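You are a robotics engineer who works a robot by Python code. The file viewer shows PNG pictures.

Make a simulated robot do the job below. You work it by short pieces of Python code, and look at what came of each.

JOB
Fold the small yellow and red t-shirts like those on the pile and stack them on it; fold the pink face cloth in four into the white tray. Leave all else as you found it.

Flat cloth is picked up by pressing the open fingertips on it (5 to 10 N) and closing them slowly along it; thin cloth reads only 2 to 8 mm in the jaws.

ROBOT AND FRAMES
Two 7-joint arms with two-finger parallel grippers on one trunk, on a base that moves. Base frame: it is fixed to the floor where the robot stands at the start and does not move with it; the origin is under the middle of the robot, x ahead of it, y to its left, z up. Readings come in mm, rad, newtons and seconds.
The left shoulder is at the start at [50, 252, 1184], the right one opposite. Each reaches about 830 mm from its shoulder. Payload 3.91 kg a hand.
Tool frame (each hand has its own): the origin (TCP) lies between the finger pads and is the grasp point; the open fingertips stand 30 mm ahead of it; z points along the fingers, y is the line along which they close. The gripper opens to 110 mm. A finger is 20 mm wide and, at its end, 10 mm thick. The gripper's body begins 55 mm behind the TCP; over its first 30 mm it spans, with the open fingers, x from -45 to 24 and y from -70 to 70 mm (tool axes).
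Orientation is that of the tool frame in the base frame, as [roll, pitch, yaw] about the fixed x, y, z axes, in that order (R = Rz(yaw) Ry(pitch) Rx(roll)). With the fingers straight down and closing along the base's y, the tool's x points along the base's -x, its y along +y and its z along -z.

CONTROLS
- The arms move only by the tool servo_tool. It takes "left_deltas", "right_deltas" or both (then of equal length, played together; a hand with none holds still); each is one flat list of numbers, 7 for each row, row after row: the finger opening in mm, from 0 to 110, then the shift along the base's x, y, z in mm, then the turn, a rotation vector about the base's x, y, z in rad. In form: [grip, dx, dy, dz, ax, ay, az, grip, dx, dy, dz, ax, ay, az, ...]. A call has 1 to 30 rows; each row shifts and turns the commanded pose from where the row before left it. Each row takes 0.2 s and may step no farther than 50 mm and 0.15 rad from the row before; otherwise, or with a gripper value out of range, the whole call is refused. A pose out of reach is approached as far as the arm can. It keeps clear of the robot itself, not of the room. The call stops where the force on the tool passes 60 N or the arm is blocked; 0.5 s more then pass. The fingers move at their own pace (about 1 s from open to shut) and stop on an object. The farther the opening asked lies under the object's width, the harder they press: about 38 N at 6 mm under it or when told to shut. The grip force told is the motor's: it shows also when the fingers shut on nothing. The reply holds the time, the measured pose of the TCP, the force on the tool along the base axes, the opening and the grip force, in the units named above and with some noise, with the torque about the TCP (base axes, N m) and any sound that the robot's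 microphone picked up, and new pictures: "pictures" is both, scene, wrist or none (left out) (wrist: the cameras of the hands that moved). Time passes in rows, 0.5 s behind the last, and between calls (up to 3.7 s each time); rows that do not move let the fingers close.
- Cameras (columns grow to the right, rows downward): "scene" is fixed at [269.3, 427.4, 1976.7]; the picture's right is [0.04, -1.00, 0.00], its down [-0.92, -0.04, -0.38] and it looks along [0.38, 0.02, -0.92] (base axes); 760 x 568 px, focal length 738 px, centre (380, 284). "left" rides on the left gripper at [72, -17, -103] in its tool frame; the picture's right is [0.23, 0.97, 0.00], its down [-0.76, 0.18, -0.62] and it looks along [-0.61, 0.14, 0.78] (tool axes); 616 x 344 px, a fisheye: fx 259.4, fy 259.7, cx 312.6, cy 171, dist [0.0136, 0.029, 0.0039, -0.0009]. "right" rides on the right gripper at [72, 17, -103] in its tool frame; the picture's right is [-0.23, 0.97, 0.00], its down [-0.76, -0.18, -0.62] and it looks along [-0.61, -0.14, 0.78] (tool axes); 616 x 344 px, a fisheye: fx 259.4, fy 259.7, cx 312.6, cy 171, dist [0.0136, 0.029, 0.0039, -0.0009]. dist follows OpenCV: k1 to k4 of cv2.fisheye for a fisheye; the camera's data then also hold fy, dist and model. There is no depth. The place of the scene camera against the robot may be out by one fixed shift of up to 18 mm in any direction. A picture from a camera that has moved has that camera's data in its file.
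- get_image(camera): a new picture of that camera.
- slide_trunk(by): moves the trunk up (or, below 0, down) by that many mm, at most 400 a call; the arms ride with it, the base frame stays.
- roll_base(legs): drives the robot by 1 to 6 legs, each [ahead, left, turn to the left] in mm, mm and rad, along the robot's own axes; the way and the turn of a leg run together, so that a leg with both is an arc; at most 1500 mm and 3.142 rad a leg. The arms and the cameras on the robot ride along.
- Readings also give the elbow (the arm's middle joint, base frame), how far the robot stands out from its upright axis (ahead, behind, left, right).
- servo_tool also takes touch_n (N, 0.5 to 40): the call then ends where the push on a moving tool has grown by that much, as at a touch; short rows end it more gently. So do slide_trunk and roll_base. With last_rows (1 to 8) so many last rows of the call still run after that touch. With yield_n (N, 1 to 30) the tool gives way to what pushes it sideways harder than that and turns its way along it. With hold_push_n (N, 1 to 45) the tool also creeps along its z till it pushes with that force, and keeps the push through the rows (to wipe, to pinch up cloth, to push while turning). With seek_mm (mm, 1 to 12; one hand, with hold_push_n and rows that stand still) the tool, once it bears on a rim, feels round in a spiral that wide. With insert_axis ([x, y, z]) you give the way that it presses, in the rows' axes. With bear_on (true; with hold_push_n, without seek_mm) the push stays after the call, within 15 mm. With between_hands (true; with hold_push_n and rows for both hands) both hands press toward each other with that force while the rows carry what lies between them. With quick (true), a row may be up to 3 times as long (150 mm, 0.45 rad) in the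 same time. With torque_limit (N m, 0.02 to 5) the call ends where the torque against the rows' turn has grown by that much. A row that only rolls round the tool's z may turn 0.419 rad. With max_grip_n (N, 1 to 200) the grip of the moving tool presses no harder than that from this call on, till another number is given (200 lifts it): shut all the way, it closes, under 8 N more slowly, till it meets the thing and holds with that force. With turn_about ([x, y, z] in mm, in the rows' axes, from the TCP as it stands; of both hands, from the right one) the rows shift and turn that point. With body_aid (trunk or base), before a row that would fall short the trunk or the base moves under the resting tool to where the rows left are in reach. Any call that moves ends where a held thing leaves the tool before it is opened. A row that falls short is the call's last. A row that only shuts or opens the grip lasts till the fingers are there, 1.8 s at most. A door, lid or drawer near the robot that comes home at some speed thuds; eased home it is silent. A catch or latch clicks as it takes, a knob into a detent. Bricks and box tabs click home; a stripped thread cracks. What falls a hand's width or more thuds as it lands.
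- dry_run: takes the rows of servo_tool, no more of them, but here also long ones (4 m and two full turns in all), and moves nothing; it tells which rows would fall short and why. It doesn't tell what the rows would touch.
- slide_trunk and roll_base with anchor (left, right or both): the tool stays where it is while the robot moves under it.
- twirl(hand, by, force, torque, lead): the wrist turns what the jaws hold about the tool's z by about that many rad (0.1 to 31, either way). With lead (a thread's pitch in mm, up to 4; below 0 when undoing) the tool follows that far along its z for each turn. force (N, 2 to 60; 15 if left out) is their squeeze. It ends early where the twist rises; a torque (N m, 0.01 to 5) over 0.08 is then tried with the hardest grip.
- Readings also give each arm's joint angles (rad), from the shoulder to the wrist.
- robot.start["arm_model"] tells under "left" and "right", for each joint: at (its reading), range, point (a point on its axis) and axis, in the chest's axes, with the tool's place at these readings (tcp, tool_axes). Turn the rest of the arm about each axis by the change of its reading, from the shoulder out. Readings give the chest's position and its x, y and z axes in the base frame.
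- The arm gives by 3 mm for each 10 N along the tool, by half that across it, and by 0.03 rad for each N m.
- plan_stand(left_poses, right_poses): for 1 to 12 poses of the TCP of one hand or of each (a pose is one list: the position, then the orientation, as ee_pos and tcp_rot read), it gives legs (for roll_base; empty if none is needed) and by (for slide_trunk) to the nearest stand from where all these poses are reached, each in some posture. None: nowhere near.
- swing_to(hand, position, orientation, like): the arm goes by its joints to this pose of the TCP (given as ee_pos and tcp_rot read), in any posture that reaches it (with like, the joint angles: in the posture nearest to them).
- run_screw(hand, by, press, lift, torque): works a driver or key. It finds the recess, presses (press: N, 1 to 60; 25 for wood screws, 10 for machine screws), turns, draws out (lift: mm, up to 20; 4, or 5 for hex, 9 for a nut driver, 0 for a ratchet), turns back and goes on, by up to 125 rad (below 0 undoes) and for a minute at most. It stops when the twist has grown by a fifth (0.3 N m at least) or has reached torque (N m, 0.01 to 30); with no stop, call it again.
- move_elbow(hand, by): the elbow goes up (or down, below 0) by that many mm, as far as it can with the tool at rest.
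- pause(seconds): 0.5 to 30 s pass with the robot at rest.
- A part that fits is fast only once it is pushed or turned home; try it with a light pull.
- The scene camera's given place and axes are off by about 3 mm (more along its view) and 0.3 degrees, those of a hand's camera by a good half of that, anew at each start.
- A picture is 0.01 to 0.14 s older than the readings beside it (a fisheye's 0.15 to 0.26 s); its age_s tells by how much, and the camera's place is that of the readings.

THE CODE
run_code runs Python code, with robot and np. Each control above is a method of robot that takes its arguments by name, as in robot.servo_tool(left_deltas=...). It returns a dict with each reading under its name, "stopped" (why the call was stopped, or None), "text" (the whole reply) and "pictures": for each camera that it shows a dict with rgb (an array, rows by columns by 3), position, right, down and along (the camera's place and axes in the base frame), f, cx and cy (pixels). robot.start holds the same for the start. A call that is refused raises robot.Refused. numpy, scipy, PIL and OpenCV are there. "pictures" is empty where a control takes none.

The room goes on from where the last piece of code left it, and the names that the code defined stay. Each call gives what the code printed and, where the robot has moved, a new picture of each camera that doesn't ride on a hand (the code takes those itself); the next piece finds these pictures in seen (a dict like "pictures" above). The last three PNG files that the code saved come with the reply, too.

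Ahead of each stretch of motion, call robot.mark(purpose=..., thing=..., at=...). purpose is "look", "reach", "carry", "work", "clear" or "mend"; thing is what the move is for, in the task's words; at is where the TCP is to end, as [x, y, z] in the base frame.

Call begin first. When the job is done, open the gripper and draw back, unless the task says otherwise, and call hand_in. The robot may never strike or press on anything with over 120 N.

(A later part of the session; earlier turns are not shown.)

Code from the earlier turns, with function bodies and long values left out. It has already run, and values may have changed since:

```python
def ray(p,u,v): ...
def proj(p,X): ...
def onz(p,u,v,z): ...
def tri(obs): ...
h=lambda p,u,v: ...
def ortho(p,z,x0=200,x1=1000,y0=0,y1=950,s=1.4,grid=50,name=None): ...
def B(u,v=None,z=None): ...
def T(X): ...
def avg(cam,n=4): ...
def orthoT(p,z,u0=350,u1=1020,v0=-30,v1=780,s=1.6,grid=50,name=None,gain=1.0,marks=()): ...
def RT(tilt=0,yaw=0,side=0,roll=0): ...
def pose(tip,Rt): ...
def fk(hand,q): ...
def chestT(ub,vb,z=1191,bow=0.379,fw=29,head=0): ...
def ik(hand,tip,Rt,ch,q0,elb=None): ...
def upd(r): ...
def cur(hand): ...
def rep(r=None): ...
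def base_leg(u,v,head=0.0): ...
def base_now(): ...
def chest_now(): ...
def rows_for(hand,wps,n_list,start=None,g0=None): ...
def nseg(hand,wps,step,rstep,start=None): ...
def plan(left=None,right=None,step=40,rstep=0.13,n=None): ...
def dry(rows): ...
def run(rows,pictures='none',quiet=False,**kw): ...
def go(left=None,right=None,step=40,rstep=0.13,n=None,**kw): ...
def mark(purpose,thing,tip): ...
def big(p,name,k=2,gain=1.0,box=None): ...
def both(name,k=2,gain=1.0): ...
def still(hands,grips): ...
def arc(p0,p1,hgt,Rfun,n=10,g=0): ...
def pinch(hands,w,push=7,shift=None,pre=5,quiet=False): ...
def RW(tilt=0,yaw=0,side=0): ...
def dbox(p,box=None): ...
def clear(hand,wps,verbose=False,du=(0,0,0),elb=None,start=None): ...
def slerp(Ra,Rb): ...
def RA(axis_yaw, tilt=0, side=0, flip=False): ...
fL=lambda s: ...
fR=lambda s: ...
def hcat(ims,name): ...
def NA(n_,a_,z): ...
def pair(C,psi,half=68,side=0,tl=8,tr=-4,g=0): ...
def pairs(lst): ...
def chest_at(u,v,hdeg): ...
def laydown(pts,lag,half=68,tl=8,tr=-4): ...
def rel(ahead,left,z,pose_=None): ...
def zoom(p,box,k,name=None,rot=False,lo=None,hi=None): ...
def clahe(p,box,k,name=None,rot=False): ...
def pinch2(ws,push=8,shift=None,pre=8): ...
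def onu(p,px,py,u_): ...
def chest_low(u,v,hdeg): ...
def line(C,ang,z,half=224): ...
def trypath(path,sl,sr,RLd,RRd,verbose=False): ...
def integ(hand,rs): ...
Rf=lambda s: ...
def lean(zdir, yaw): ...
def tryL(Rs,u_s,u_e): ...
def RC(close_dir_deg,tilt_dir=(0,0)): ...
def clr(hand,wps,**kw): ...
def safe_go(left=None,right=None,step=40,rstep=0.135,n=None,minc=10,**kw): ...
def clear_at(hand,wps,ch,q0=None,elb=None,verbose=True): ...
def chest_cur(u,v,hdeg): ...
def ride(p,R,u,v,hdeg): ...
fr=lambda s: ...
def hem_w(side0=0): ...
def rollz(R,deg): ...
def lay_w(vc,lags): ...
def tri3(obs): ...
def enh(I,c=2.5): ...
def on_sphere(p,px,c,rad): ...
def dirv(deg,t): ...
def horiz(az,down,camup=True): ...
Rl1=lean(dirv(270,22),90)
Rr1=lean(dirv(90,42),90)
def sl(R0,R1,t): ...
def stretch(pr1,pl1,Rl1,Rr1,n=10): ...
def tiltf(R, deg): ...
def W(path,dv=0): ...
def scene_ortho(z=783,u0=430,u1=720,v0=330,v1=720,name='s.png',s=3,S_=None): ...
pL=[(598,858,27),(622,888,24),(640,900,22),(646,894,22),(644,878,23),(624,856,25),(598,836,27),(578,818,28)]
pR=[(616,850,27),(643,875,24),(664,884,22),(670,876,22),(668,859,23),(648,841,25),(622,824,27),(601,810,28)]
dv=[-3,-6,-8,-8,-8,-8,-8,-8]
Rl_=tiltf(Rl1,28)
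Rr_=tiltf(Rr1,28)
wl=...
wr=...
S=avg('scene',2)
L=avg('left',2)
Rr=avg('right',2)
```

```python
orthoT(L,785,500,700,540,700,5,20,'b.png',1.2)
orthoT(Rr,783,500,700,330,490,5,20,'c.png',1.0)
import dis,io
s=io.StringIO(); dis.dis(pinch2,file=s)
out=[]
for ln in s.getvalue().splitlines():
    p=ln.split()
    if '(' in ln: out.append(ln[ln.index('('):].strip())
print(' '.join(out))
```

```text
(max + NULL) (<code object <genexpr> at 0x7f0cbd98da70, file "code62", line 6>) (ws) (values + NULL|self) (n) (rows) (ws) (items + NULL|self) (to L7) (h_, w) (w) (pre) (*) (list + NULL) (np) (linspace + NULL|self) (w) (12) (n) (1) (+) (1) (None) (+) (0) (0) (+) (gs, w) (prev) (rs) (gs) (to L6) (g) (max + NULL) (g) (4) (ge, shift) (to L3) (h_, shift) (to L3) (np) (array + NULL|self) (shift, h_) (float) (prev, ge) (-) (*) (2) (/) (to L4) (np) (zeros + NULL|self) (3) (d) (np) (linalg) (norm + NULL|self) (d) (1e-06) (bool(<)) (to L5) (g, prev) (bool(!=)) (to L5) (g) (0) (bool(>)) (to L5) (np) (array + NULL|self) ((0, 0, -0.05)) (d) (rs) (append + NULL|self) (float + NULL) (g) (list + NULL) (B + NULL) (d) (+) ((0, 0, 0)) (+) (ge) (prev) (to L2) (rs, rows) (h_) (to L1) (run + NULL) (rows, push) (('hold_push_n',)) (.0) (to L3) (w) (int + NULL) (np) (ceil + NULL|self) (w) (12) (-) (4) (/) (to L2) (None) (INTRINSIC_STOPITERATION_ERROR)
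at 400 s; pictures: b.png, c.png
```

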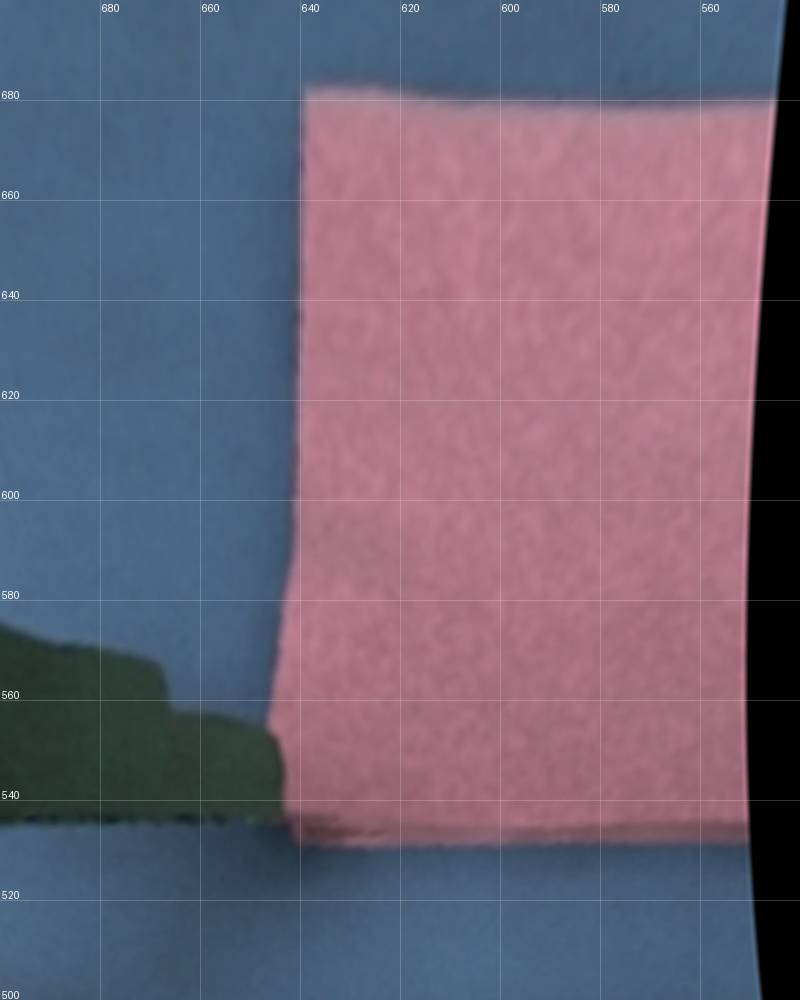

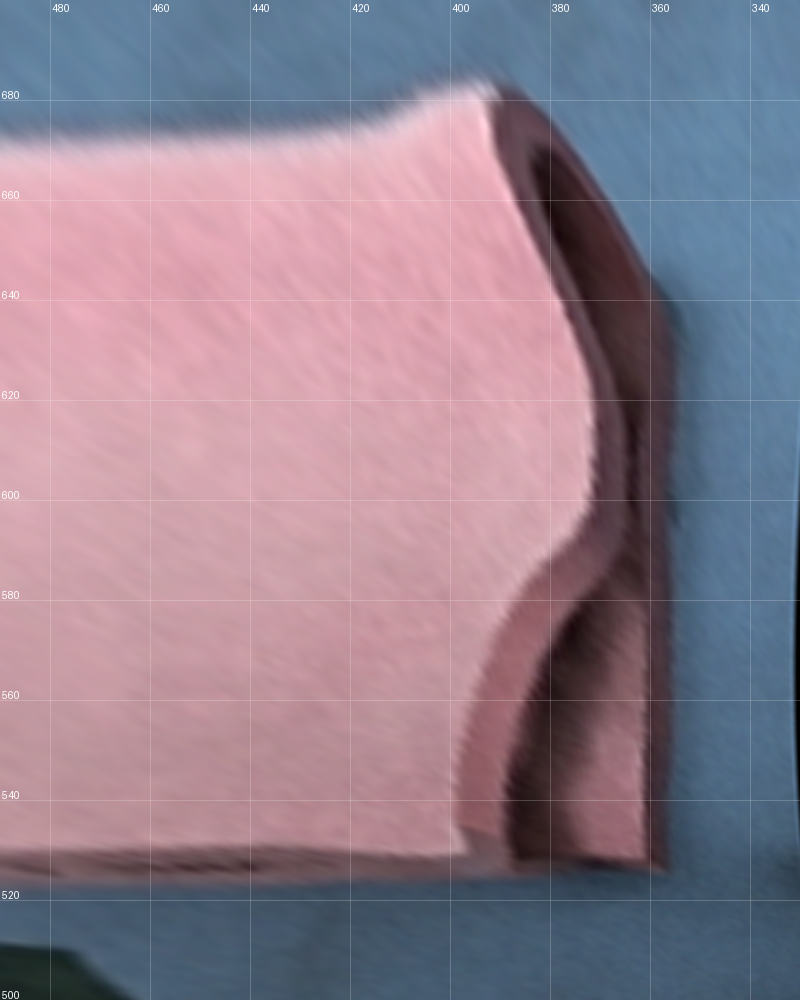

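```python
def LR(side,fw=8,yaw=0):   # side>0: fingers point toward +v
    return tiltf(lean(dirv(90 if side>=0 else 270,abs(side)),yaw),fw)
fold2=[(602,614,786,-8),(602,600,820,-8),(602,565,855,-3),(602,510,872,6),(602,455,858,16),(602,420,832,24),(602,398,806,28)]
wl=[(np.array(p[:3],float),LR(p[3]),0) for p in fold2]
def TR(t,yaw=-270): return tiltf(lean(dirv(0,0),yaw),t)
tray=[((602,385,790),lean(dirv(90,12),-180)),((602,440,900),lean(dirv(90,15),-180)),((680,380,945),lean(dirv(30,45),-225)),((800,250,950),TR(68)),((865,114,950),TR(72)),((868,114,900),TR(62)),((840,114,860),TR(48)),((805,114,820),TR(32)),((795,114,800),TR(25))]
wr=[(np.array(p,float),R,0) for p,R in tray]
for b in [(107.5,455,-2),(140,400,-2),(140,345,-2),(150,300,-2)]:
    ch=chest_cur(*b); print(b); clear_at('left',wl,ch); clear_at('right',wr,ch)
```

```text
(107.5, 455, -2)
  left [602. 614. 786.] clr 100 err 0.0 [ 1.23  0.7  -1.26  1.72 -2.13  1.31 -2.14] elb [ 385.  887. 1039.]
  left [602. 600. 820.] clr 83 err 0.0 [ 1.28  0.69 -1.24  1.78 -2.1   1.38 -2.1 ] elb [ 395.  883. 1049.]
  left [602. 565. 855.] clr 74 err 0.0 [ 1.37  0.56 -1.27  1.78 -2.12  1.55 -1.99] elb [ 424.  848. 1059.]
  left [602. 510. 872.] clr 72 err 0.0 [ 1.46  0.33 -1.34  1.65 -2.15  1.73 -1.87] elb [ 458.  773. 1070.]
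  left [602. 455. 858.] clr 73 err 0.0 [ 1.5   0.07 -1.43  1.37 -2.2   1.82 -1.84] elb [ 467.  684. 1074.]
  left [602. 420. 832.] clr 83 err 0.0 [ 1.49 -0.15 -1.52  1.05 -2.24  1.83 -1.88] elb [ 454.  611. 1074.]
  left [602. 398. 806.] clr 99 err 0.0 [ 1.46 -0.33 -1.57  0.75 -2.28  1.77 -1.95] elb [ 430.  557. 1072.]
  right [602. 385. 790.] clr 71 err 0.0 [ 2.08  0.07 -2.55  1.44 -0.89  0.51  0.83] elb [ 473.  181. 1236.]
  right [602. 440. 900.] clr 42 err 0.0 [ 2.28  0.06 -2.41  1.53 -0.8   0.63  0.88] elb [ 459.  187. 1303.]
  right [680. 380. 945.] clr 36 err 0.0 [ 2.04  0.53 -2.06  1.87 -2.43  0.7   2.61] elb [ 435.   44. 1229.]
  right [800. 250. 950.] clr 21 err 29.1 [ 1.65  0.62 -1.63  1.58 -2.84  0.91  2.98] elb [ 412.   19. 1129.]
  right [865. 114. 950.] clr 25 err 3.1 [ 0.96  0.14  0.02  1.25 -2.84  0.63  1.38] elb [356. 144. 953.]
  right [868. 114. 900.] clr 35 err 0.0 [ 1.03  0.28 -0.27  1.11 -2.84  0.67  1.67] elb [367. 105. 975.]
  right [840. 114. 860.] clr 30 err 0.0 [ 1.05  0.3  -0.29  1.1  -2.8   0.92  1.67] elb [369. 102. 979.]
  right [805. 114. 820.] clr 28 err 0.0 [ 1.1   0.29 -0.32  1.02 -2.75  1.16  1.65] elb [380. 105. 990.]
  right [795. 114. 800.] clr 35 err 0.0 [ 1.15  0.26 -0.33  0.89 -2.74  1.21  1.62] elb [ 393.  113. 1002.]
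(140, 400, -2)
  left [602. 614. 786.] clr 100 err 0.0 [ 1.58  0.9  -1.78  1.87 -1.99  1.01 -2.03] elb [ 417.  882. 1123.]
  left [602. 600. 820.] clr 83 err 0.0 [ 1.63  0.9  -1.75  1.93 -1.95  1.08 -1.99] elb [ 422.  881. 1136.]
  left [602. 565. 855.] clr 74 err 0.0 [ 1.71  0.78 -1.74  1.96 -1.94  1.25 -1.85] elb [ 452.  851. 1149.]
  left [602. 510. 872.] clr 72 err 0.0 [ 1.77  0.53 -1.75  1.87 -1.92  1.45 -1.69] elb [ 496.  778. 1156.]
  left [602. 455. 858.] clr 73 err 0.0 [ 1.76  0.24 -1.8   1.66 -1.9   1.6  -1.62] elb [ 519.  688. 1147.]
  left [602. 420. 832.] clr 83 err 0.0 [ 1.71  0.03 -1.85  1.41 -1.9   1.67 -1.62] elb [ 516.  617. 1129.]
  left [602. 398. 806.] clr 99 err 0.0 [ 1.65 -0.1  -1.89  1.21 -1.91  1.68 -1.66] elb [ 504.  573. 1110.]
  right [602. 385. 790.] clr 67 err 0.0 [ 2.1  -0.06 -2.55  1.49 -0.95  0.45  1.03] elb [ 504.  169. 1243.]
  right [602. 440. 900.] clr 42 err 0.0 [ 2.29 -0.05 -2.37  1.55 -0.85  0.6   1.06] elb [ 489.  172. 1307.]
  right [680. 380. 945.] clr 36 err 0.0 [ 1.94  0.44 -1.93  1.92 -2.48  0.89  2.66] elb [ 482.   18. 1203.]
  right [800. 250. 950.] clr 21 err 36.3 [ 1.63  0.55 -1.59  1.68 -2.84  1.08  2.98] elb [ 455.  -15. 1120.]
  right [865. 114. 950.] clr 25 err 17.6 [ 0.89 -0.25  0.41  1.44 -2.84  0.73  0.87] elb [371. 207. 941.]
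  right [868. 114. 900.] clr 25 err 9.5 [ 1.37  0.64 -1.28  1.32 -2.84  0.67  2.66] elb [ 415.  -41. 1067.]
  right [840. 114. 860.] clr 30 err 0.0 [ 1.4   0.64 -1.34  1.33 -2.61  0.79  2.53] elb [ 417.  -41. 1071.]
  right [805. 114. 820.] clr 28 err 0.0 [ 1.42  0.61 -1.35  1.26 -2.31  0.95  2.33] elb [ 425.  -33. 1073.]
  right [795. 114. 800.] clr 31 err 0.0 [ 1.42  0.57 -1.35  1.17 -2.19  1.01  2.22] elb [ 433.  -19. 1071.]
(140, 345, -2)
  left [602. 614. 786.] clr 100 err 0.0 [ 1.33  1.03 -1.46  1.85 -2.    1.1  -2.24] elb [ 369.  857. 1098.]
  left [602. 600. 820.] clr 83 err 0.0 [ 1.38  1.03 -1.43  1.92 -1.97  1.18 -2.2 ] elb [ 374.  857. 1107.]
  left [602. 565. 855.] clr 74 err 0.0 [ 1.46  0.93 -1.43  1.98 -2.    1.37 -2.04] elb [ 405.  834. 1111.]
  left [602. 510. 872.] clr 72 err 0.0 [ 1.54  0.69 -1.48  1.95 -2.04  1.6  -1.85] elb [ 457.  773. 1108.]
  left [602. 455. 858.] clr 73 err 0.0 [ 1.56  0.42 -1.56  1.78 -2.09  1.76 -1.73] elb [ 493.  691. 1097.]
  left [602. 420. 832.] clr 83 err 0.0 [ 1.54  0.22 -1.63  1.57 -2.12  1.83 -1.7 ] elb [ 502.  626. 1083.]
  left [602. 398. 806.] clr 99 err 0.0 [ 1.51  0.1  -1.68  1.41 -2.15  1.83 -1.71] elb [ 499.  585. 1071.]
  right [602. 385. 790.] clr 69 err 0.0 [ 2.06 -0.18 -2.5   1.37 -0.91  0.51  1.06] elb [ 500.  154. 1230.]
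  right [602. 440. 900.] clr 42 err 0.0 [ 2.25 -0.18 -2.33  1.41 -0.82  0.65  1.08] elb [ 487.  160. 1292.]
  right [680. 380. 945.] clr 36 err 0.0 [ 1.98  0.26 -1.96  1.82 -2.45  0.9   2.75] elb [ 500.   19. 1215.]
  right [800. 250. 950.] clr 21 err 38.2 [ 1.62  0.41 -1.59  1.6  -2.84  1.15  2.98] elb [ 474.  -26. 1115.]
  right [865. 114. 950.] clr -14 err 36.8 [ 1.68  0.61 -1.66  1.43 -2.84  0.76  2.98] elb [ 448.  -87. 1134.]
  right [868. 114. 900.] clr 20 err 12.7 [ 1.61  0.55 -1.66  1.32 -2.84  0.73  2.98] elb [ 452.  -71. 1112.]
  right [840. 114. 860.] clr 29 err 0.0 [ 1.62  0.55 -1.71  1.33 -2.61  0.77  2.86] elb [ 453.  -70. 1114.]
  right [805. 114. 820.] clr 25 err 0.0 [ 1.62  0.52 -1.71  1.27 -2.23  0.87  2.58] elb [ 458.  -61. 1114.]
  right [795. 114. 800.] clr 26 err 0.0 [ 1.6   0.48 -1.7   1.17 -2.07  0.91  2.44] elb [ 462.  -48. 1108.]
(150, 300, -2)
  left [602. 614. 786.] clr 100 err 0.0 [ 1.57  1.13 -1.78  1.86 -1.89  0.93 -2.3 ] elb [ 369.  831. 1142.]
  left [602. 600. 820.] clr 83 err 0.0 [ 1.63  1.14 -1.76  1.93 -1.87  1.01 -2.25] elb [ 370.  833. 1152.]
  left [602. 565. 855.] clr 74 err 0.0 [ 1.71  1.05 -1.74  2.02 -1.92  1.19 -2.07] elb [ 397.  816. 1160.]
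  left [602. 510. 872.] clr 72 err 0.0 [ 1.76  0.82 -1.76  2.02 -1.96  1.41 -1.84] elb [ 455.  763. 1161.]
  left [602. 455. 858.] clr 73 err 0.0 [ 1.75  0.54 -1.8   1.89 -1.97  1.58 -1.67] elb [ 503.  684. 1149.]
  left [602. 420. 832.] clr 83 err 0.0 [ 1.7   0.33 -1.85  1.72 -1.98  1.68 -1.61] elb [ 521.  618. 1130.]
  left [602. 398. 806.] clr 96 err 0.0 [ 1.65  0.21 -1.88  1.57 -2.    1.7  -1.6 ] elb [ 522.  577. 1111.]
  right [602. 385. 790.] clr 69 err 0.0 [ 2.07 -0.32 -2.55  1.28 -0.75  0.51  1.03] elb [ 498.  154. 1229.]
  right [602. 440. 900.] clr 42 err 0.0 [ 2.26 -0.33 -2.36  1.3  -0.68  0.65  1.05] elb [ 484.  160. 1291.]
  right [680. 380. 945.] clr 36 err 0.0 [ 1.95  0.14 -1.93  1.75 -2.44  0.95  2.78] elb [ 516.   15. 1209.]
  right [800. 250. 950.] clr 21 err 41.0 [ 1.62  0.3  -1.58  1.56 -2.84  1.22  2.98] elb [ 494.  -35. 1110.]
  right [865. 114. 950.] clr -18 err 40.1 [ 1.67  0.54 -1.64  1.46 -2.84  0.87  2.98] elb [ 470. -111. 1130.]
  right [868. 114. 900.] clr 16 err 16.2 [ 1.6   0.48 -1.64  1.35 -2.84  0.83  2.98] elb [ 471.  -95. 1107.]
  right [840. 114. 860.] clr 29 err 0.0 [ 1.59  0.48 -1.67  1.36 -2.66  0.87  2.9 ] elb [ 470.  -94. 1104.]
  right [805. 114. 820.] clr 25 err 0.0 [ 1.59  0.46 -1.66  1.3  -2.3   0.95  2.66] elb [ 474.  -86. 1103.]
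  right [795. 114. 800.] clr 27 err 0.0 [ 1.57  0.42 -1.65  1.2  -2.16  0.98  2.53] elb [ 477.  -74. 1097.]
at 400 s; pictures: none, as the robot has not moved
```

```python
pre=[((480,330,900),lean(dirv(60,25),-250)),((480,280,930),lean(dirv(30,15),-200)),((490,230,950),lean(dirv(0,12),-150)),((500,200,950),lean(dirv(0,12),-100)),((510,180,950),lean(dirv(0,12),-50)),((520,170,950),lean(dirv(0,12),0))]
tray=[((602,385,790),LR(12)),((602,440,900),LR(15)),((690,380,940),tiltf(lean(dirv(90,25),-40),30)),((800,250,945),TR(68,-90)),((865,114,945),TR(72,-90)),((868,114,900),TR(62,-90)),((840,114,860),TR(48,-90)),((805,114,820),TR(32,-90)),((795,114,800),TR(25,-90))]
wr=[(np.array(p,float),R,0) for p,R in pre+tray]
for b in [(107.5,455,-2),(140,400,-2)]:
    ch=chest_cur(*b); print(b); clear_at('right',wr,ch)
```

```text
(107.5, 455, -2)
  right [480. 330. 900.] clr 180 err 0.0 [ 2.4   0.52 -2.55  2.31  0.91 -0.45  0.11] elb [ 407.   38. 1323.]
  right [480. 280. 930.] clr 163 err 0.0 [ 2.55  0.52 -2.55  2.36  1.24 -0.65 -1.01] elb [ 387.   39. 1362.]
  right [490. 230. 950.] clr 158 err 0.0 [ 2.62  0.62 -2.55  2.33  1.42 -0.81 -2.13] elb [ 362.   11. 1367.]
  right [500. 200. 950.] clr 149 err 14.8 [ 2.59  0.72 -2.55  2.35  1.31 -0.89 -2.98] elb [ 350.  -15. 1349.]
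  right [510. 180. 950.] clr 128 err 109.9 [ 2.51  0.46 -2.55  2.49  0.87 -1.09 -2.98] elb [ 401.   56. 1355.]
  right [520. 170. 950.] clr 156 err 208.3 [ 2.87 -0.38 -2.55  2.49  0.94 -0.73 -2.98] elb [ 339.  332. 1437.]
  right [602. 385. 790.] clr 96 err 0.0 [ 2.1   0.09 -2.55  1.57 -1.35  0.4  -1.88] elb [ 471.  174. 1243.]
  right [602. 440. 900.] clr 72 err 0.0 [ 2.27  0.11 -2.36  1.65 -1.21  0.56 -1.93] elb [ 458.  171. 1303.]
  right [690. 380. 940.] clr 10 err 0.0 [ 2.17  0.45 -2.22  1.7  -1.88  0.43 -1.08] elb [ 440.   66. 1267.]
  right [800. 250. 945.] clr 25 err 19.2 [ 2.18  0.28 -2.55  1.58 -2.84  0.87  0.73] elb [ 457.  113. 1267.]
  right [865. 114. 945.] clr 30 err 2.7 [ 0.96  0.11  0.06  1.24 -2.84  0.62 -1.81] elb [356. 153. 952.]
  right [868. 114. 900.] clr 35 err 0.0 [ 1.03  0.28 -0.26  1.11 -2.84  0.67 -1.47] elb [366. 105. 975.]
  right [840. 114. 860.] clr 30 err 0.0 [ 1.05  0.29 -0.29  1.1  -2.8   0.92 -1.48] elb [369. 103. 979.]
  right [805. 114. 820.] clr 28 err 0.0 [ 1.1   0.29 -0.32  1.02 -2.76  1.16 -1.5 ] elb [380. 105. 990.]
  right [795. 114. 800.] clr 35 err 0.0 [ 1.15  0.26 -0.33  0.89 -2.74  1.21 -1.52] elb [ 393.  113. 1002.]
(140, 400, -2)
  right [480. 330. 900.] clr 180 err 0.0 [ 2.45  0.23 -2.55  2.36  0.59 -0.46  0.68] elb [ 464.   73. 1351.]
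  right [480. 280. 930.] clr 163 err 0.0 [ 2.63  0.2  -2.55  2.41  1.11 -0.53 -0.58] elb [ 435.   84. 1402.]
  right [490. 230. 950.] clr 158 err 0.0 [ 2.68  0.34 -2.55  2.41  1.39 -0.68 -1.82] elb [ 416.   41. 1408.]
  right [500. 200. 950.] clr 149 err 0.0 [ 2.64  0.51 -2.55  2.4   1.38 -0.77 -2.84] elb [ 406.  -11. 1385.]
  right [510. 180. 950.] clr 128 err 73.6 [ 2.58  0.29 -2.55  2.49  0.97 -0.91 -2.98] elb [ 437.   56. 1387.]
  right [520. 170. 950.] clr 156 err 155.3 [ 2.95 -0.38 -2.55  2.49  0.78 -0.5  -2.98] elb [ 352.  278. 1452.]
  right [602. 385. 790.] clr 91 err 0.0 [ 2.12 -0.06 -2.55  1.61 -1.48  0.38 -1.61] elb [ 503.  168. 1250.]
  right [602. 440. 900.] clr 72 err 0.0 [ 2.28 -0.01 -2.31  1.67 -1.29  0.56 -1.72] elb [ 491.  159. 1306.]
  right [690. 380. 940.] clr 10 err 0.0 [ 2.15  0.35 -2.17  1.78 -2.08  0.53 -0.8 ] elb [ 484.   41. 1266.]
  right [800. 250. 945.] clr 25 err 9.7 [ 2.19  0.17 -2.55  1.68 -2.84  1.02  0.83] elb [ 496.   91. 1272.]
  right [865. 114. 945.] clr 30 err 16.6 [ 0.9  -0.28  0.45  1.43 -2.84  0.72 -2.33] elb [373. 216. 944.]
  right [868. 114. 900.] clr 25 err 9.5 [ 1.37  0.64 -1.28  1.32 -2.84  0.67 -0.48] elb [ 415.  -41. 1066.]
  right [840. 114. 860.] clr 30 err 0.0 [ 1.39  0.64 -1.33  1.33 -2.61  0.79 -0.61] elb [ 417.  -41. 1070.]
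  right [805. 114. 820.] clr 28 err 0.0 [ 1.42  0.61 -1.35  1.26 -2.31  0.95 -0.82] elb [ 425.  -33. 1073.]
  right [795. 114. 800.] clr 31 err 0.0 [ 1.42  0.57 -1.35  1.17 -2.19  1.01 -0.92] elb [ 433.  -19. 1071.]
at 400 s; pictures: none, as the robot has not moved
```

```python
print([j['range'] for j in robot.start['arm_model']['right']['joints']] if 'joints' in robot.start['arm_model']['right'] else robot.start['arm_model']['right'].keys())
pre=[((485,330,900),lean(dirv(60,35),-250)),((490,280,930),lean(dirv(30,25),-215)),((500,230,940),LR(8,20,-180))]
tray=[((560,320,880),LR(10,18,-180)),((602,385,790),LR(12,15,-180)),((602,440,900),LR(15,18,-180)),((650,410,930),tiltf(lean(dirv(90,15),-200),30)),((720,360,940),tiltf(lean(dirv(90,10),-235),50)),((800,250,945),TR(68)),((865,114,945),TR(72)),((868,114,900),TR(62)),((840,114,860),TR(48)),((805,114,820),TR(32)),((795,114,800),TR(25))]
wr=[(np.array(p,float),R,0) for p,R in pre+tray]
for b in [(107.5,455,-2),(140,380,-2)]:
    ch=chest_cur(*b); print(b); clear_at('right',wr,ch)
```

```text
dict_keys(['at', 'range', 'point', 'axis', 'slides', 'tcp', 'tool_axes'])
(107.5, 455, -2)
  right [485. 330. 900.] clr 189 err 0.0 [ 2.32  0.67 -2.55  2.33  0.52 -0.41  0.31] elb [ 391.   -3. 1290.]
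  right [490. 280. 930.] clr 186 err 0.0 [ 2.5   0.63 -2.55  2.43  0.85 -0.7  -0.52] elb [ 379.    8. 1337.]
  right [500. 230. 940.] clr 156 err 0.0 [ 2.54  0.8  -2.55  2.39  1.08 -0.77 -1.51] elb [ 343.  -35. 1328.]
  right [560. 320. 880.] clr 106 err 0.0 [ 2.25  0.47 -2.38  2.07  1.11 -0.69 -1.41] elb [ 430.   56. 1287.]
  right [602. 385. 790.] clr 120 err 0.0 [ 1.99  0.24 -2.35  1.67  1.22 -0.57 -1.53] elb [ 467.  129. 1210.]
  right [602. 440. 900.] clr 60 err 0.0 [ 2.18  0.22 -2.22  1.79  1.34 -0.67 -1.51] elb [ 461.  139. 1276.]
  right [650. 410. 930.] clr 35 err 0.0 [ 2.15  0.35 -2.14  1.82  1.05 -0.75 -1.11] elb [ 453.   99. 1264.]
  right [720. 360. 940.] clr 36 err 0.0 [ 1.91  0.49 -1.95  1.79  0.51 -0.94 -0.48] elb [ 443.   57. 1193.]
  right [800. 250. 945.] clr 25 err 0.0 [ 1.65  0.61 -1.74  1.59  0.04 -0.93  0.1 ] elb [ 413.   22. 1126.]
  right [865. 114. 945.] clr 30 err 0.0 [ 1.62  0.71 -1.69  1.24 -0.11 -0.5   0.17] elb [ 393.   -4. 1123.]
  right [868. 114. 900.] clr 34 err 0.0 [ 1.71  0.63 -1.89  1.11  0.23 -0.41  0.03] elb [ 413.   18. 1137.]
  right [840. 114. 860.] clr 27 err 0.0 [ 1.83  0.57 -2.14  1.1   0.82 -0.38 -0.31] elb [ 426.   29. 1166.]
  right [805. 114. 820.] clr 23 err 0.0 [ 1.77  0.56 -2.01  1.02  1.37 -0.58 -0.9 ] elb [ 426.   35. 1149.]
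  right [795. 114. 800.] clr 25 err 0.0 [ 1.72  0.51 -1.95  0.89  1.53 -0.7  -1.09] elb [ 432.   51. 1135.]
(140, 380, -2)
  right [485. 330. 900.] clr 189 err 0.0 [ 2.36  0.28 -2.55  2.38  0.2  -0.56  0.95] elb [ 472.   37. 1323.]
  right [490. 280. 930.] clr 186 err 0.0 [ 2.59  0.17 -2.55  2.46  0.68 -0.65  0.09] elb [ 444.   76. 1393.]
  right [500. 230. 940.] clr 156 err 0.0 [ 2.59  0.4  -2.55  2.47  0.93 -0.69 -0.97] elb [ 427.    3. 1382.]
  right [560. 320. 880.] clr 106 err 0.0 [ 2.35  0.13 -2.45  2.09  1.05 -0.6  -1.01] elb [ 482.   88. 1326.]
  right [602. 385. 790.] clr 111 err 0.0 [ 2.08 -0.06 -2.48  1.66  1.21 -0.48 -1.2 ] elb [ 504.  151. 1239.]
  right [602. 440. 900.] clr 60 err 0.0 [ 2.29 -0.07 -2.31  1.75  1.4  -0.57 -1.28] elb [ 488.  159. 1309.]
  right [650. 410. 930.] clr 35 err 0.0 [ 2.26  0.07 -2.24  1.8   1.06 -0.71 -0.83] elb [ 493.  112. 1300.]
  right [720. 360. 940.] clr 36 err 0.0 [ 2.06  0.22 -2.14  1.8   0.56 -1.   -0.18] elb [ 500.   63. 1239.]
  right [800. 250. 945.] clr 25 err 0.0 [ 1.84  0.42 -2.03  1.67  0.11 -1.13  0.36] elb [ 482.    2. 1171.]
  right [865. 114. 945.] clr 30 err 0.0 [ 1.83  0.62 -2.05  1.45 -0.09 -0.76  0.44] elb [ 451.  -58. 1167.]
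  right [868. 114. 900.] clr 29 err 0.0 [ 1.85  0.55 -2.13  1.34  0.15 -0.64  0.33] elb [ 463.  -38. 1170.]
  right [840. 114. 860.] clr 22 err 0.0 [ 1.93  0.5  -2.27  1.33  0.58 -0.55  0.11] elb [ 471.  -26. 1191.]
  right [805. 114. 820.] clr 15 err 0.0 [ 1.92  0.47 -2.27  1.27  1.16 -0.56 -0.4 ] elb [ 475.  -17. 1187.]
  right [795. 114. 800.] clr 15 err 0.0 [ 1.86  0.45 -2.21  1.17  1.4  -0.63 -0.65] elb [ 478.   -9. 1172.]
at 400 s; pictures: none, as the robot has not moved
```

```python
Rp=LR(-8,8,0); print(Rp.round(2))
wl=[(np.array([545,640,845.]),sl(cur('left')[1],Rp,0.55),36),(np.array([601,626.5,815.]),Rp,36)]
wr=[(np.array([500,290,915.]),lean(dirv(50,28),-230),50),(np.array([540,150,930.]),LR(8,20,-180),50)]
mark('reach','pink face cloth, left end',(601,626.5,790))
r=safe_go(left=wl,right=wr,step=35)
L=avg('left',2)
orthoT(L,786,500,700,540,700,5,20,'b.png',1.2); big(L,'c.png',2,1.2)
```

```text
[[-0.99  0.02  0.14]
 [ 0.    0.99 -0.14]
 [-0.14 -0.14 -0.98]]
left shelf clearance 86.0 ik err 0.0 body over table 106.0
right shelf clearance 116.0 ik err 0.0 body over table 102.0
dry(15 rows): every row is in reach
stopped: None | t 403.3 | []
left tip [600.9 626.5 815.1] z [ 0.14 -0.14 -0.98] y [ 0.03  0.99 -0.14] F [-0.1  0.4 -0.2] w 35.9 gf 0.2 elb [ 382.  900. 1053.] q [ 1.25  0.75 -1.23  1.78 -2.09  1.35 -2.15]
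right tip [539.6 149.6 929.5] z [ 0.34  0.14 -0.93] y [ 0.05 -0.99 -0.13] F [-0.2  0.7 -0.8] w 50.3 gf 0.0 elb [ 289.  -90. 1279.] q [ 2.48  1.07 -2.5   2.21  1.25 -0.79 -2.01]
["left joints allow a turn about the tool's z of: [0.873, -5.76]", "right joints allow a turn about the tool's z of: [5.061, -0.873]"]
at 403 s; pictures: scene, b.png, c.png
```

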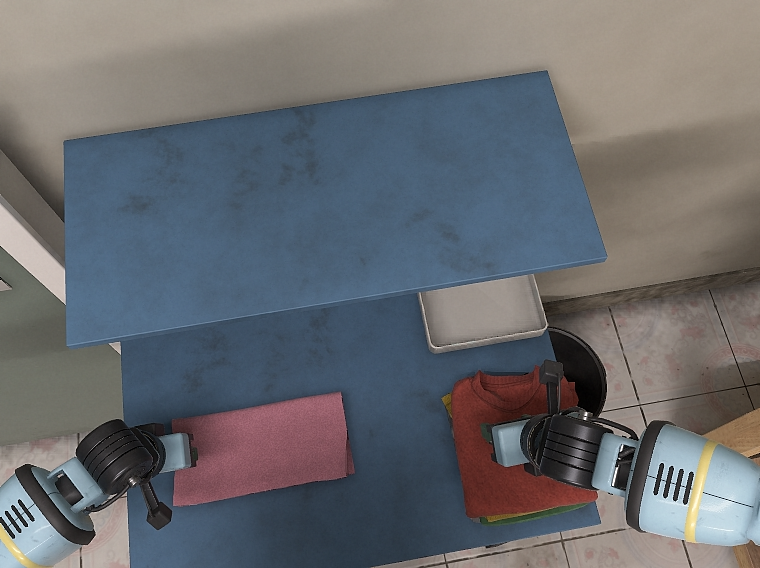

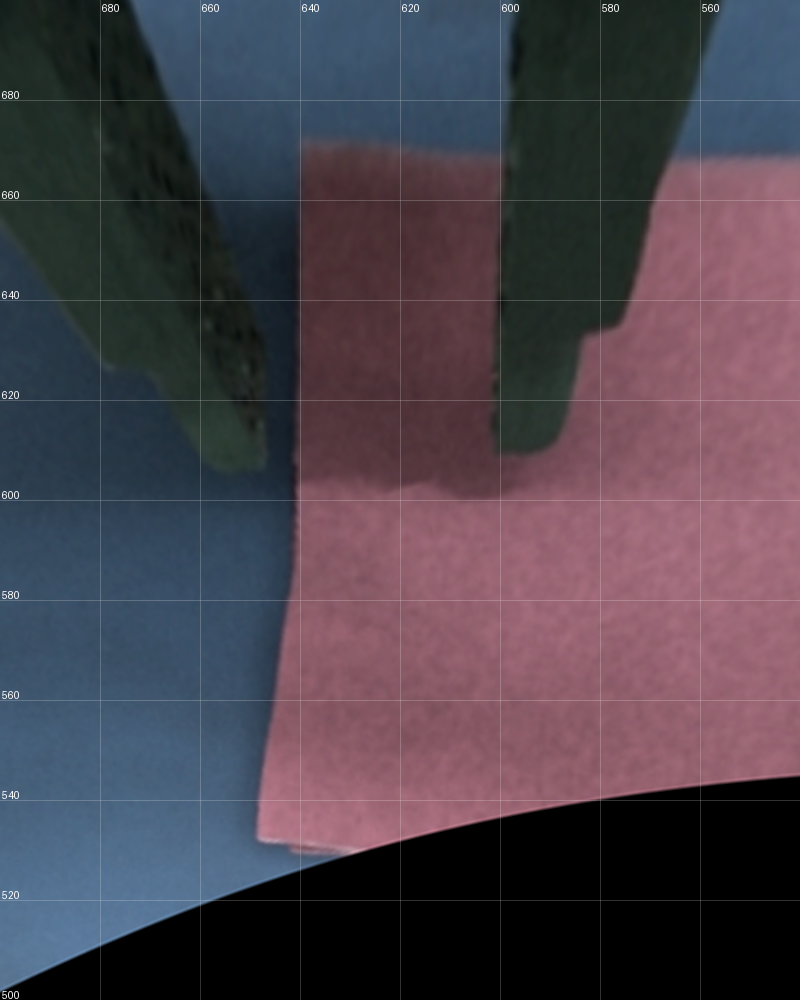

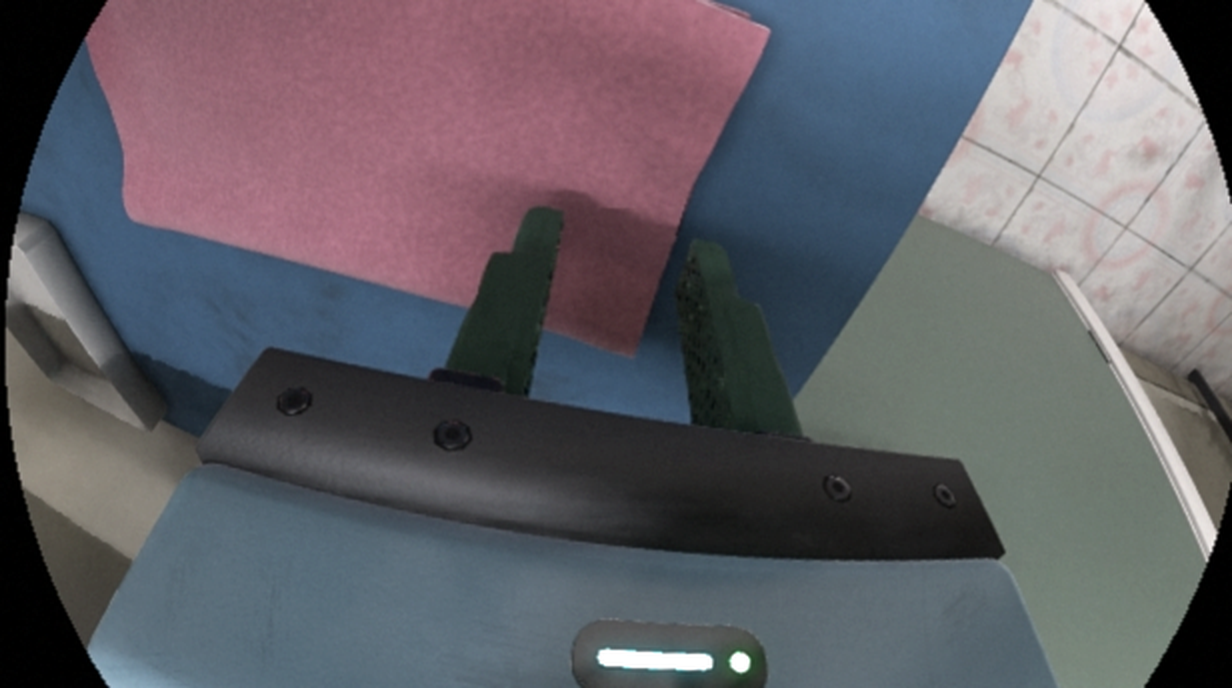

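```python
mark('reach','pink face cloth, left end',(600,627,783))
r=safe_go(left=[(np.array([599,628.5,792.]),Rp,36)],step=15)
r=pinch2({'left':36},push=8,shift={'left':(0,-1,0)},pre=8)
L=avg('left',2); big(L,'c.png',2,1.2); _=scene_ortho()
```

```text
left shelf clearance 99.0 ik err 0.0 body over table 83.0
dry(2 rows): every row is in reach
stopped: None | t 404.1 | []
left tip [598.7 628.1 792.1] z [ 0.14 -0.14 -0.98] y [ 0.02  0.99 -0.14] F [0.3 0.3 0.3] w 35.9 gf 0.1 elb [ 378.  899. 1044.] q [ 1.22  0.74 -1.25  1.75 -2.12  1.3  -2.15]
right tip [539.4 150.  929.3] z [ 0.34  0.14 -0.93] y [ 0.05 -0.99 -0.13] F [-0.3  0.7 -0.9] w 50.3 gf 0.0 elb [ 290.  -89. 1279.] q [ 2.48  1.07 -2.5   2.21  1.25 -0.79 -2.01]
["left joints allow a turn about the tool's z of: [0.873, -5.76]"]
stopped: None | t 407.6 | []
left tip [601.6 611.3 782.1] z [ 0.14 -0.14 -0.98] y [ 0.02  0.99 -0.14] F [0.4 2.3 5.9] w 8.5 gf 25.1 elb [ 385.  884. 1037.] q [ 1.22  0.69 -1.26  1.71 -2.15  1.3  -2.14]
right tip [539.1 150.1 929.2] z [ 0.34  0.14 -0.93] y [ 0.05 -0.99 -0.13] F [ 0.   0.6 -0.8] w 50.3 gf 0.0 elb [ 290.  -89. 1279.] q [ 2.48  1.07 -2.5   2.21  1.25 -0.79 -2.01]
["left joints allow a turn about the tool's z of: [0.873, -5.76]"]
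at 408 s; pictures: scene, c.png, s.png
```

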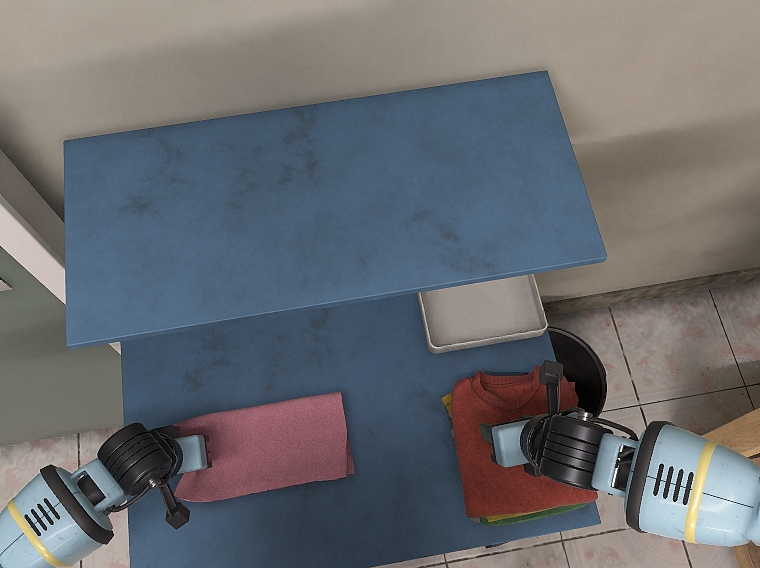

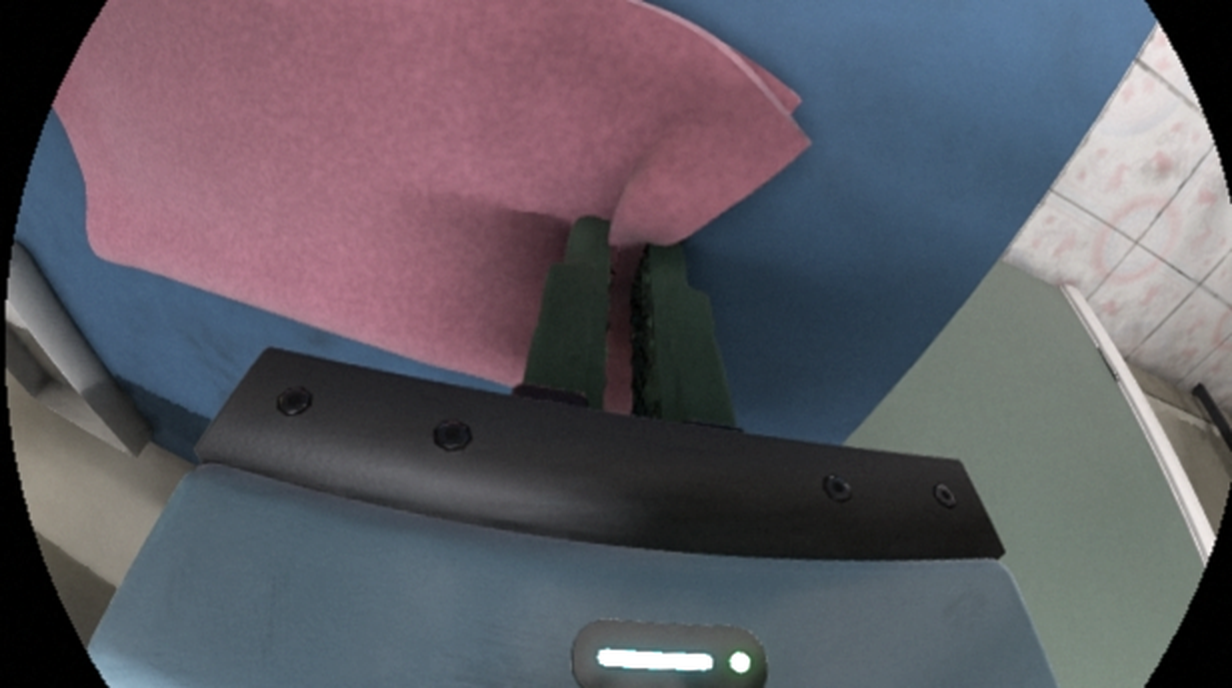

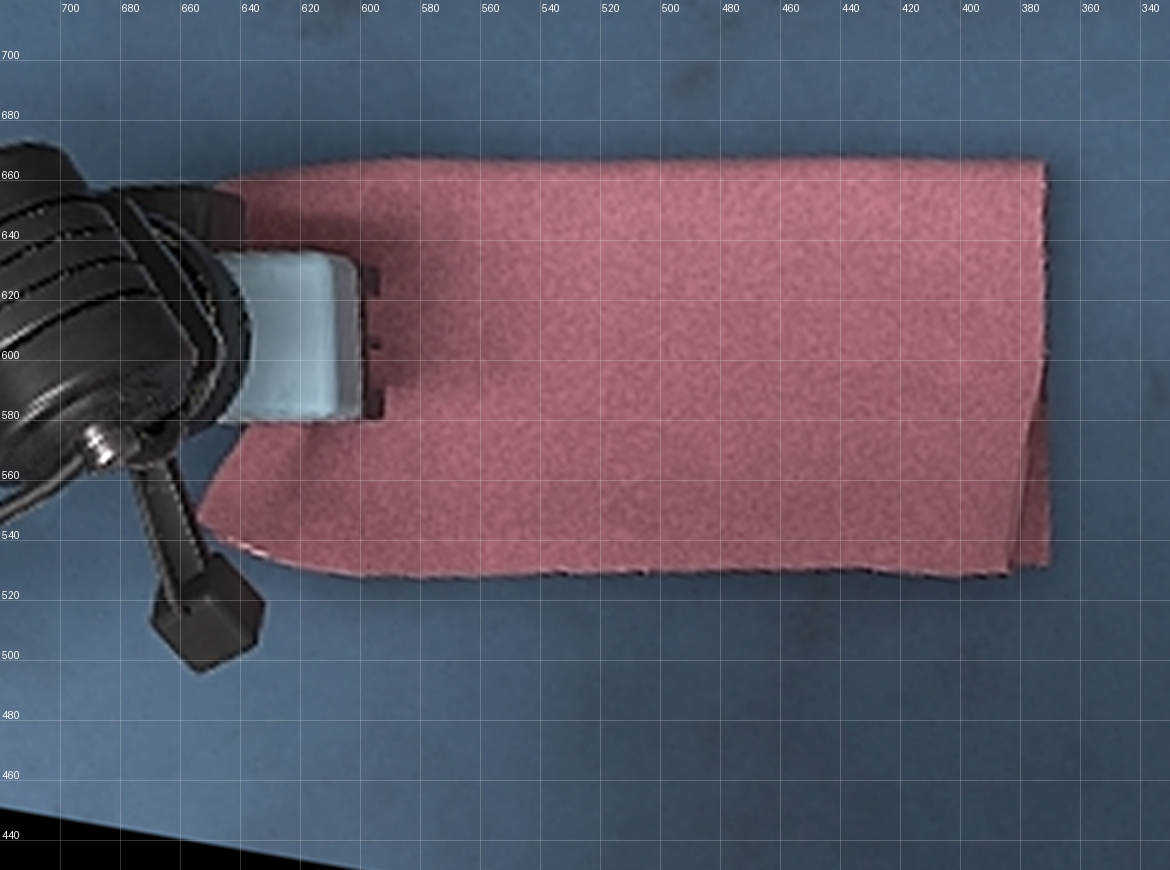

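```python
wl=[(np.array([601,606,800.]),LR(-8),0),(np.array([601,588,832.]),LR(-7),0)]
mark('work','pink face cloth, second fold',(601,398,806))
r=safe_go(left=wl,step=15)
L=avg('left',2); big(L,'c.png',2,1.2); _=scene_ortho()
Rr=avg('right',2); big(Rr,'b.png',2,1.2)
```

```text
left shelf clearance 80.0 ik err 0.0 body over table 91.0
dry(5 rows): every row is in reach
stopped: None | t 408.9 | []
left tip [600.2 586.1 829.3] z [ 0.14 -0.12 -0.98] y [ 0.02  0.99 -0.12] F [-0.2  0.1 -0.3] w 8.1 gf 24.4 elb [ 403.  873. 1050.] q [ 1.29  0.65 -1.25  1.78 -2.12  1.43 -2.06]
right tip [539.6 149.9 929.4] z [ 0.34  0.14 -0.93] y [ 0.05 -0.99 -0.13] F [-0.2  0.7 -1. ] w 50.3 gf 0.0 elb [ 290.  -89. 1279.] q [ 2.48  1.07 -2.5   2.21  1.25 -0.79 -2.01]
["left joints allow a turn about the tool's z of: [1.047, -5.585]"]
at 409 s; pictures: scene, c.png, s.png, b.png
```

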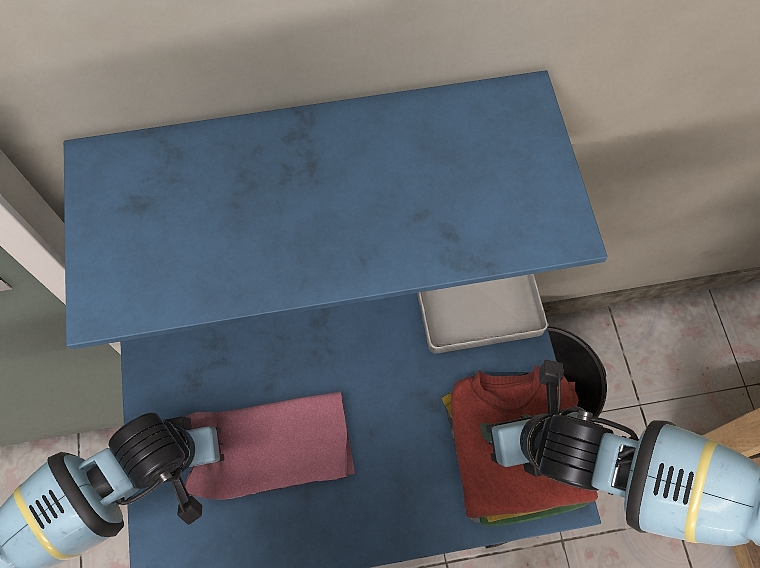

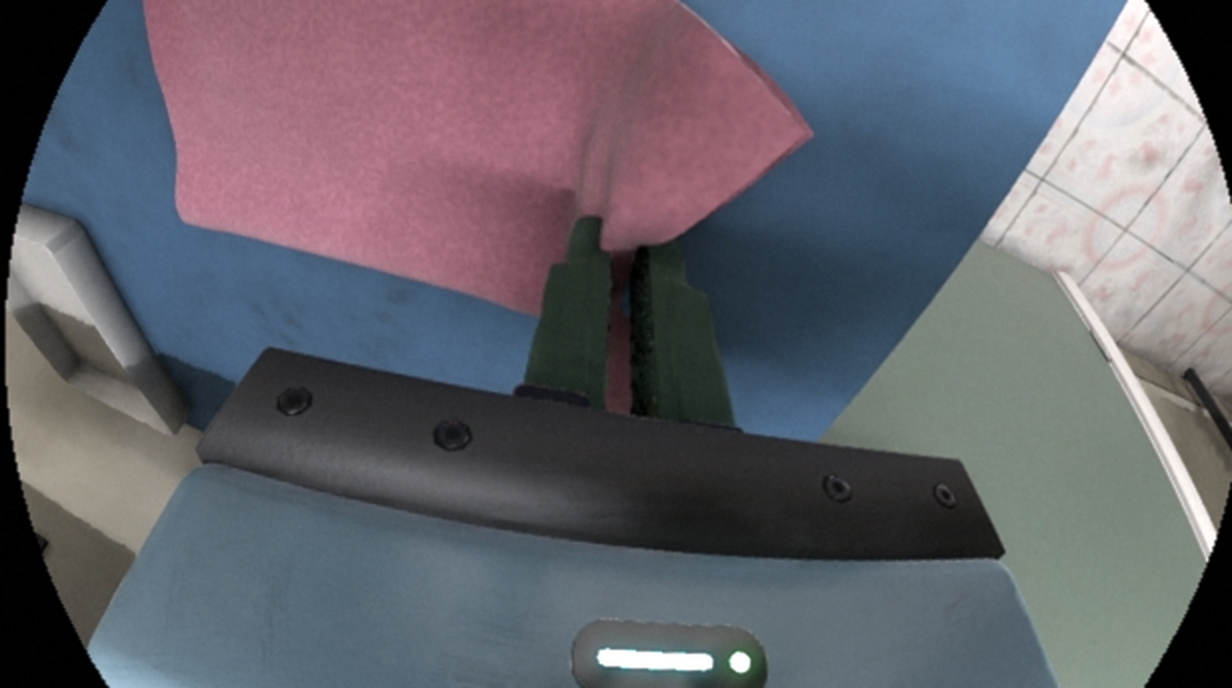

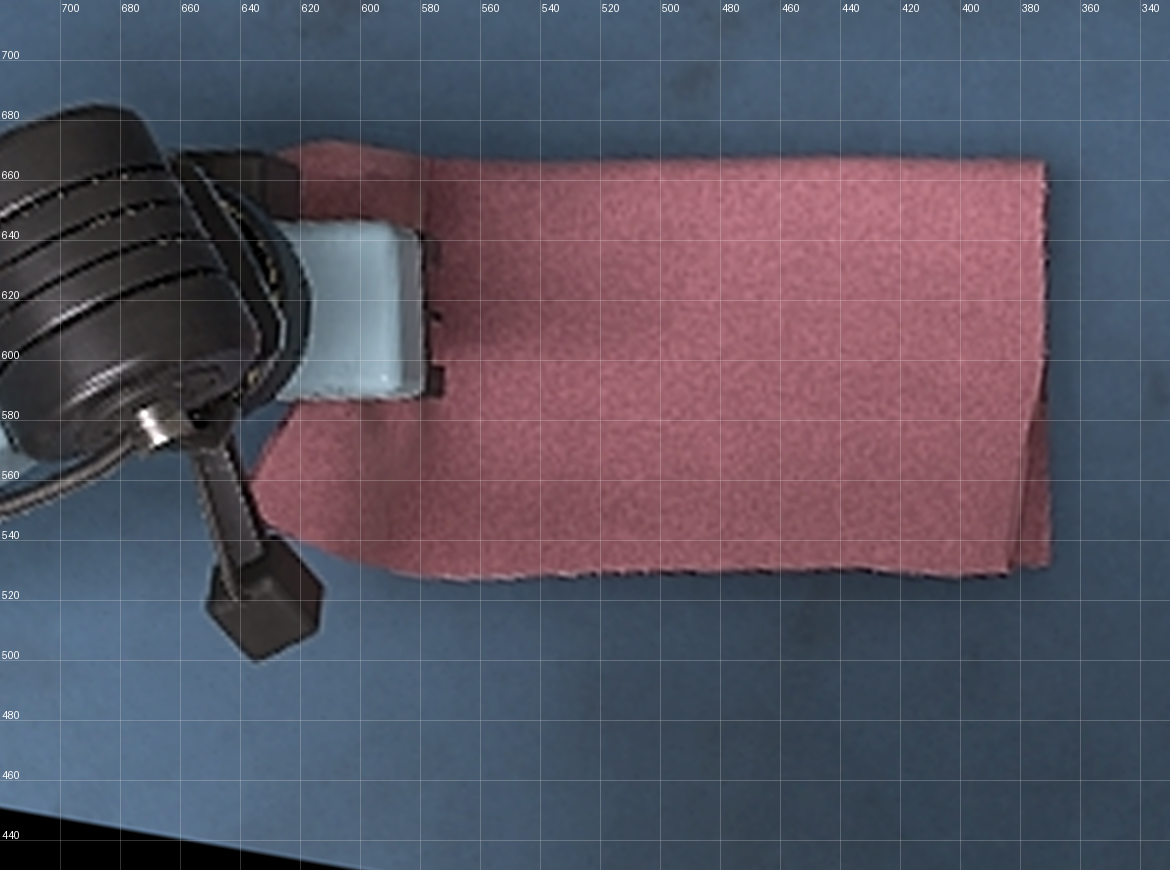

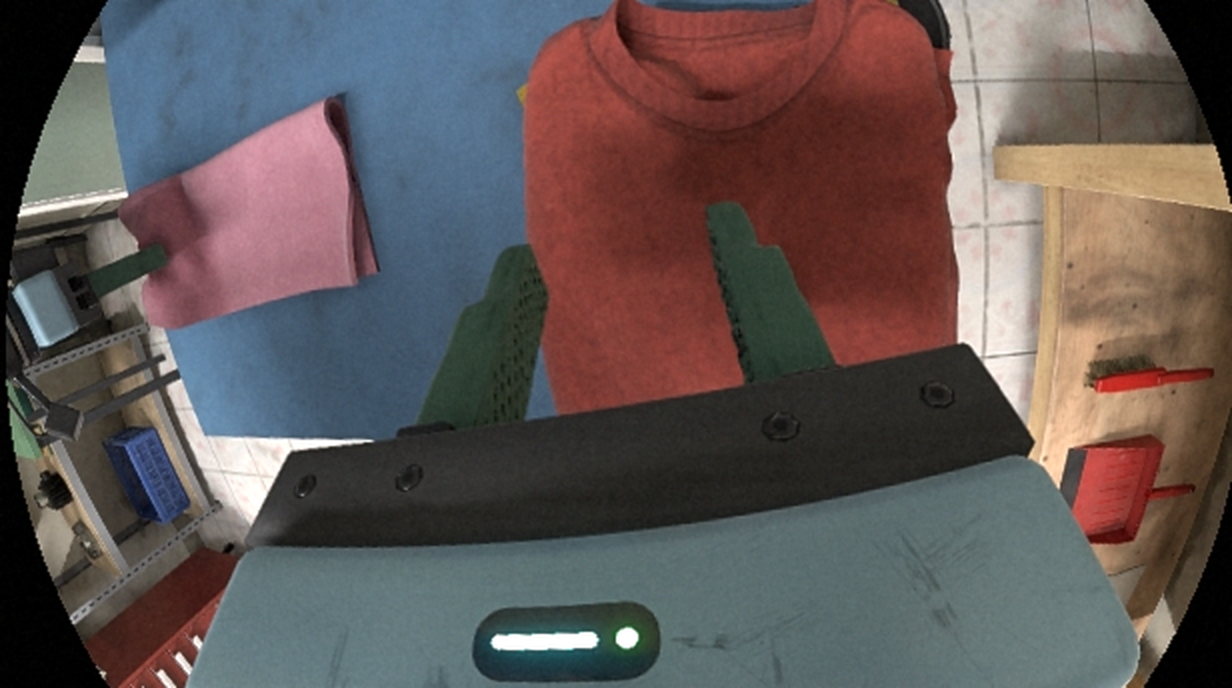

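```python
path=[(600,556,857,-2),(600,512,871,7),(600,468,862,16),(600,438,843,23),(600,422,826,27)]
wl=[(np.array(p[:3],float),LR(p[3]),0) for p in path]
r=safe_go(left=wl,step=22)
L=avg('left',2); big(L,'c.png',2,1.2); _=scene_ortho(v0=280,v1=640)
Rr=avg('right',2); big(Rr,'b.png',4,1.2,(0,0,280,230))
```

```text
left shelf clearance 74.0 ik err 0.0 body over table 86.0
dry(12 rows): every row is in reach
stopped: None | t 411.7 | []
left tip [599.9 422.4 825.2] z [ 0.12  0.45 -0.88] y [-0.06  0.89  0.45] F [-0.4  0.4 -0.3] w 7.4 gf 21.6 elb [ 454.  600. 1088.] q [ 1.54 -0.19 -1.64  0.99 -2.13  1.79 -1.85]
right tip [539.3 150.1 929.4] z [ 0.34  0.14 -0.93] y [ 0.05 -0.99 -0.13] F [-0.3  0.5 -0.6] w 50.3 gf 0.0 elb [ 291.  -89. 1279.] q [ 2.48  1.07 -2.5   2.21  1.25 -0.79 -2.01]
["left joints allow a turn about the tool's z of: [1.222, -5.061]"]
at 412 s; pictures: scene, c.png, s.png, b.png
```

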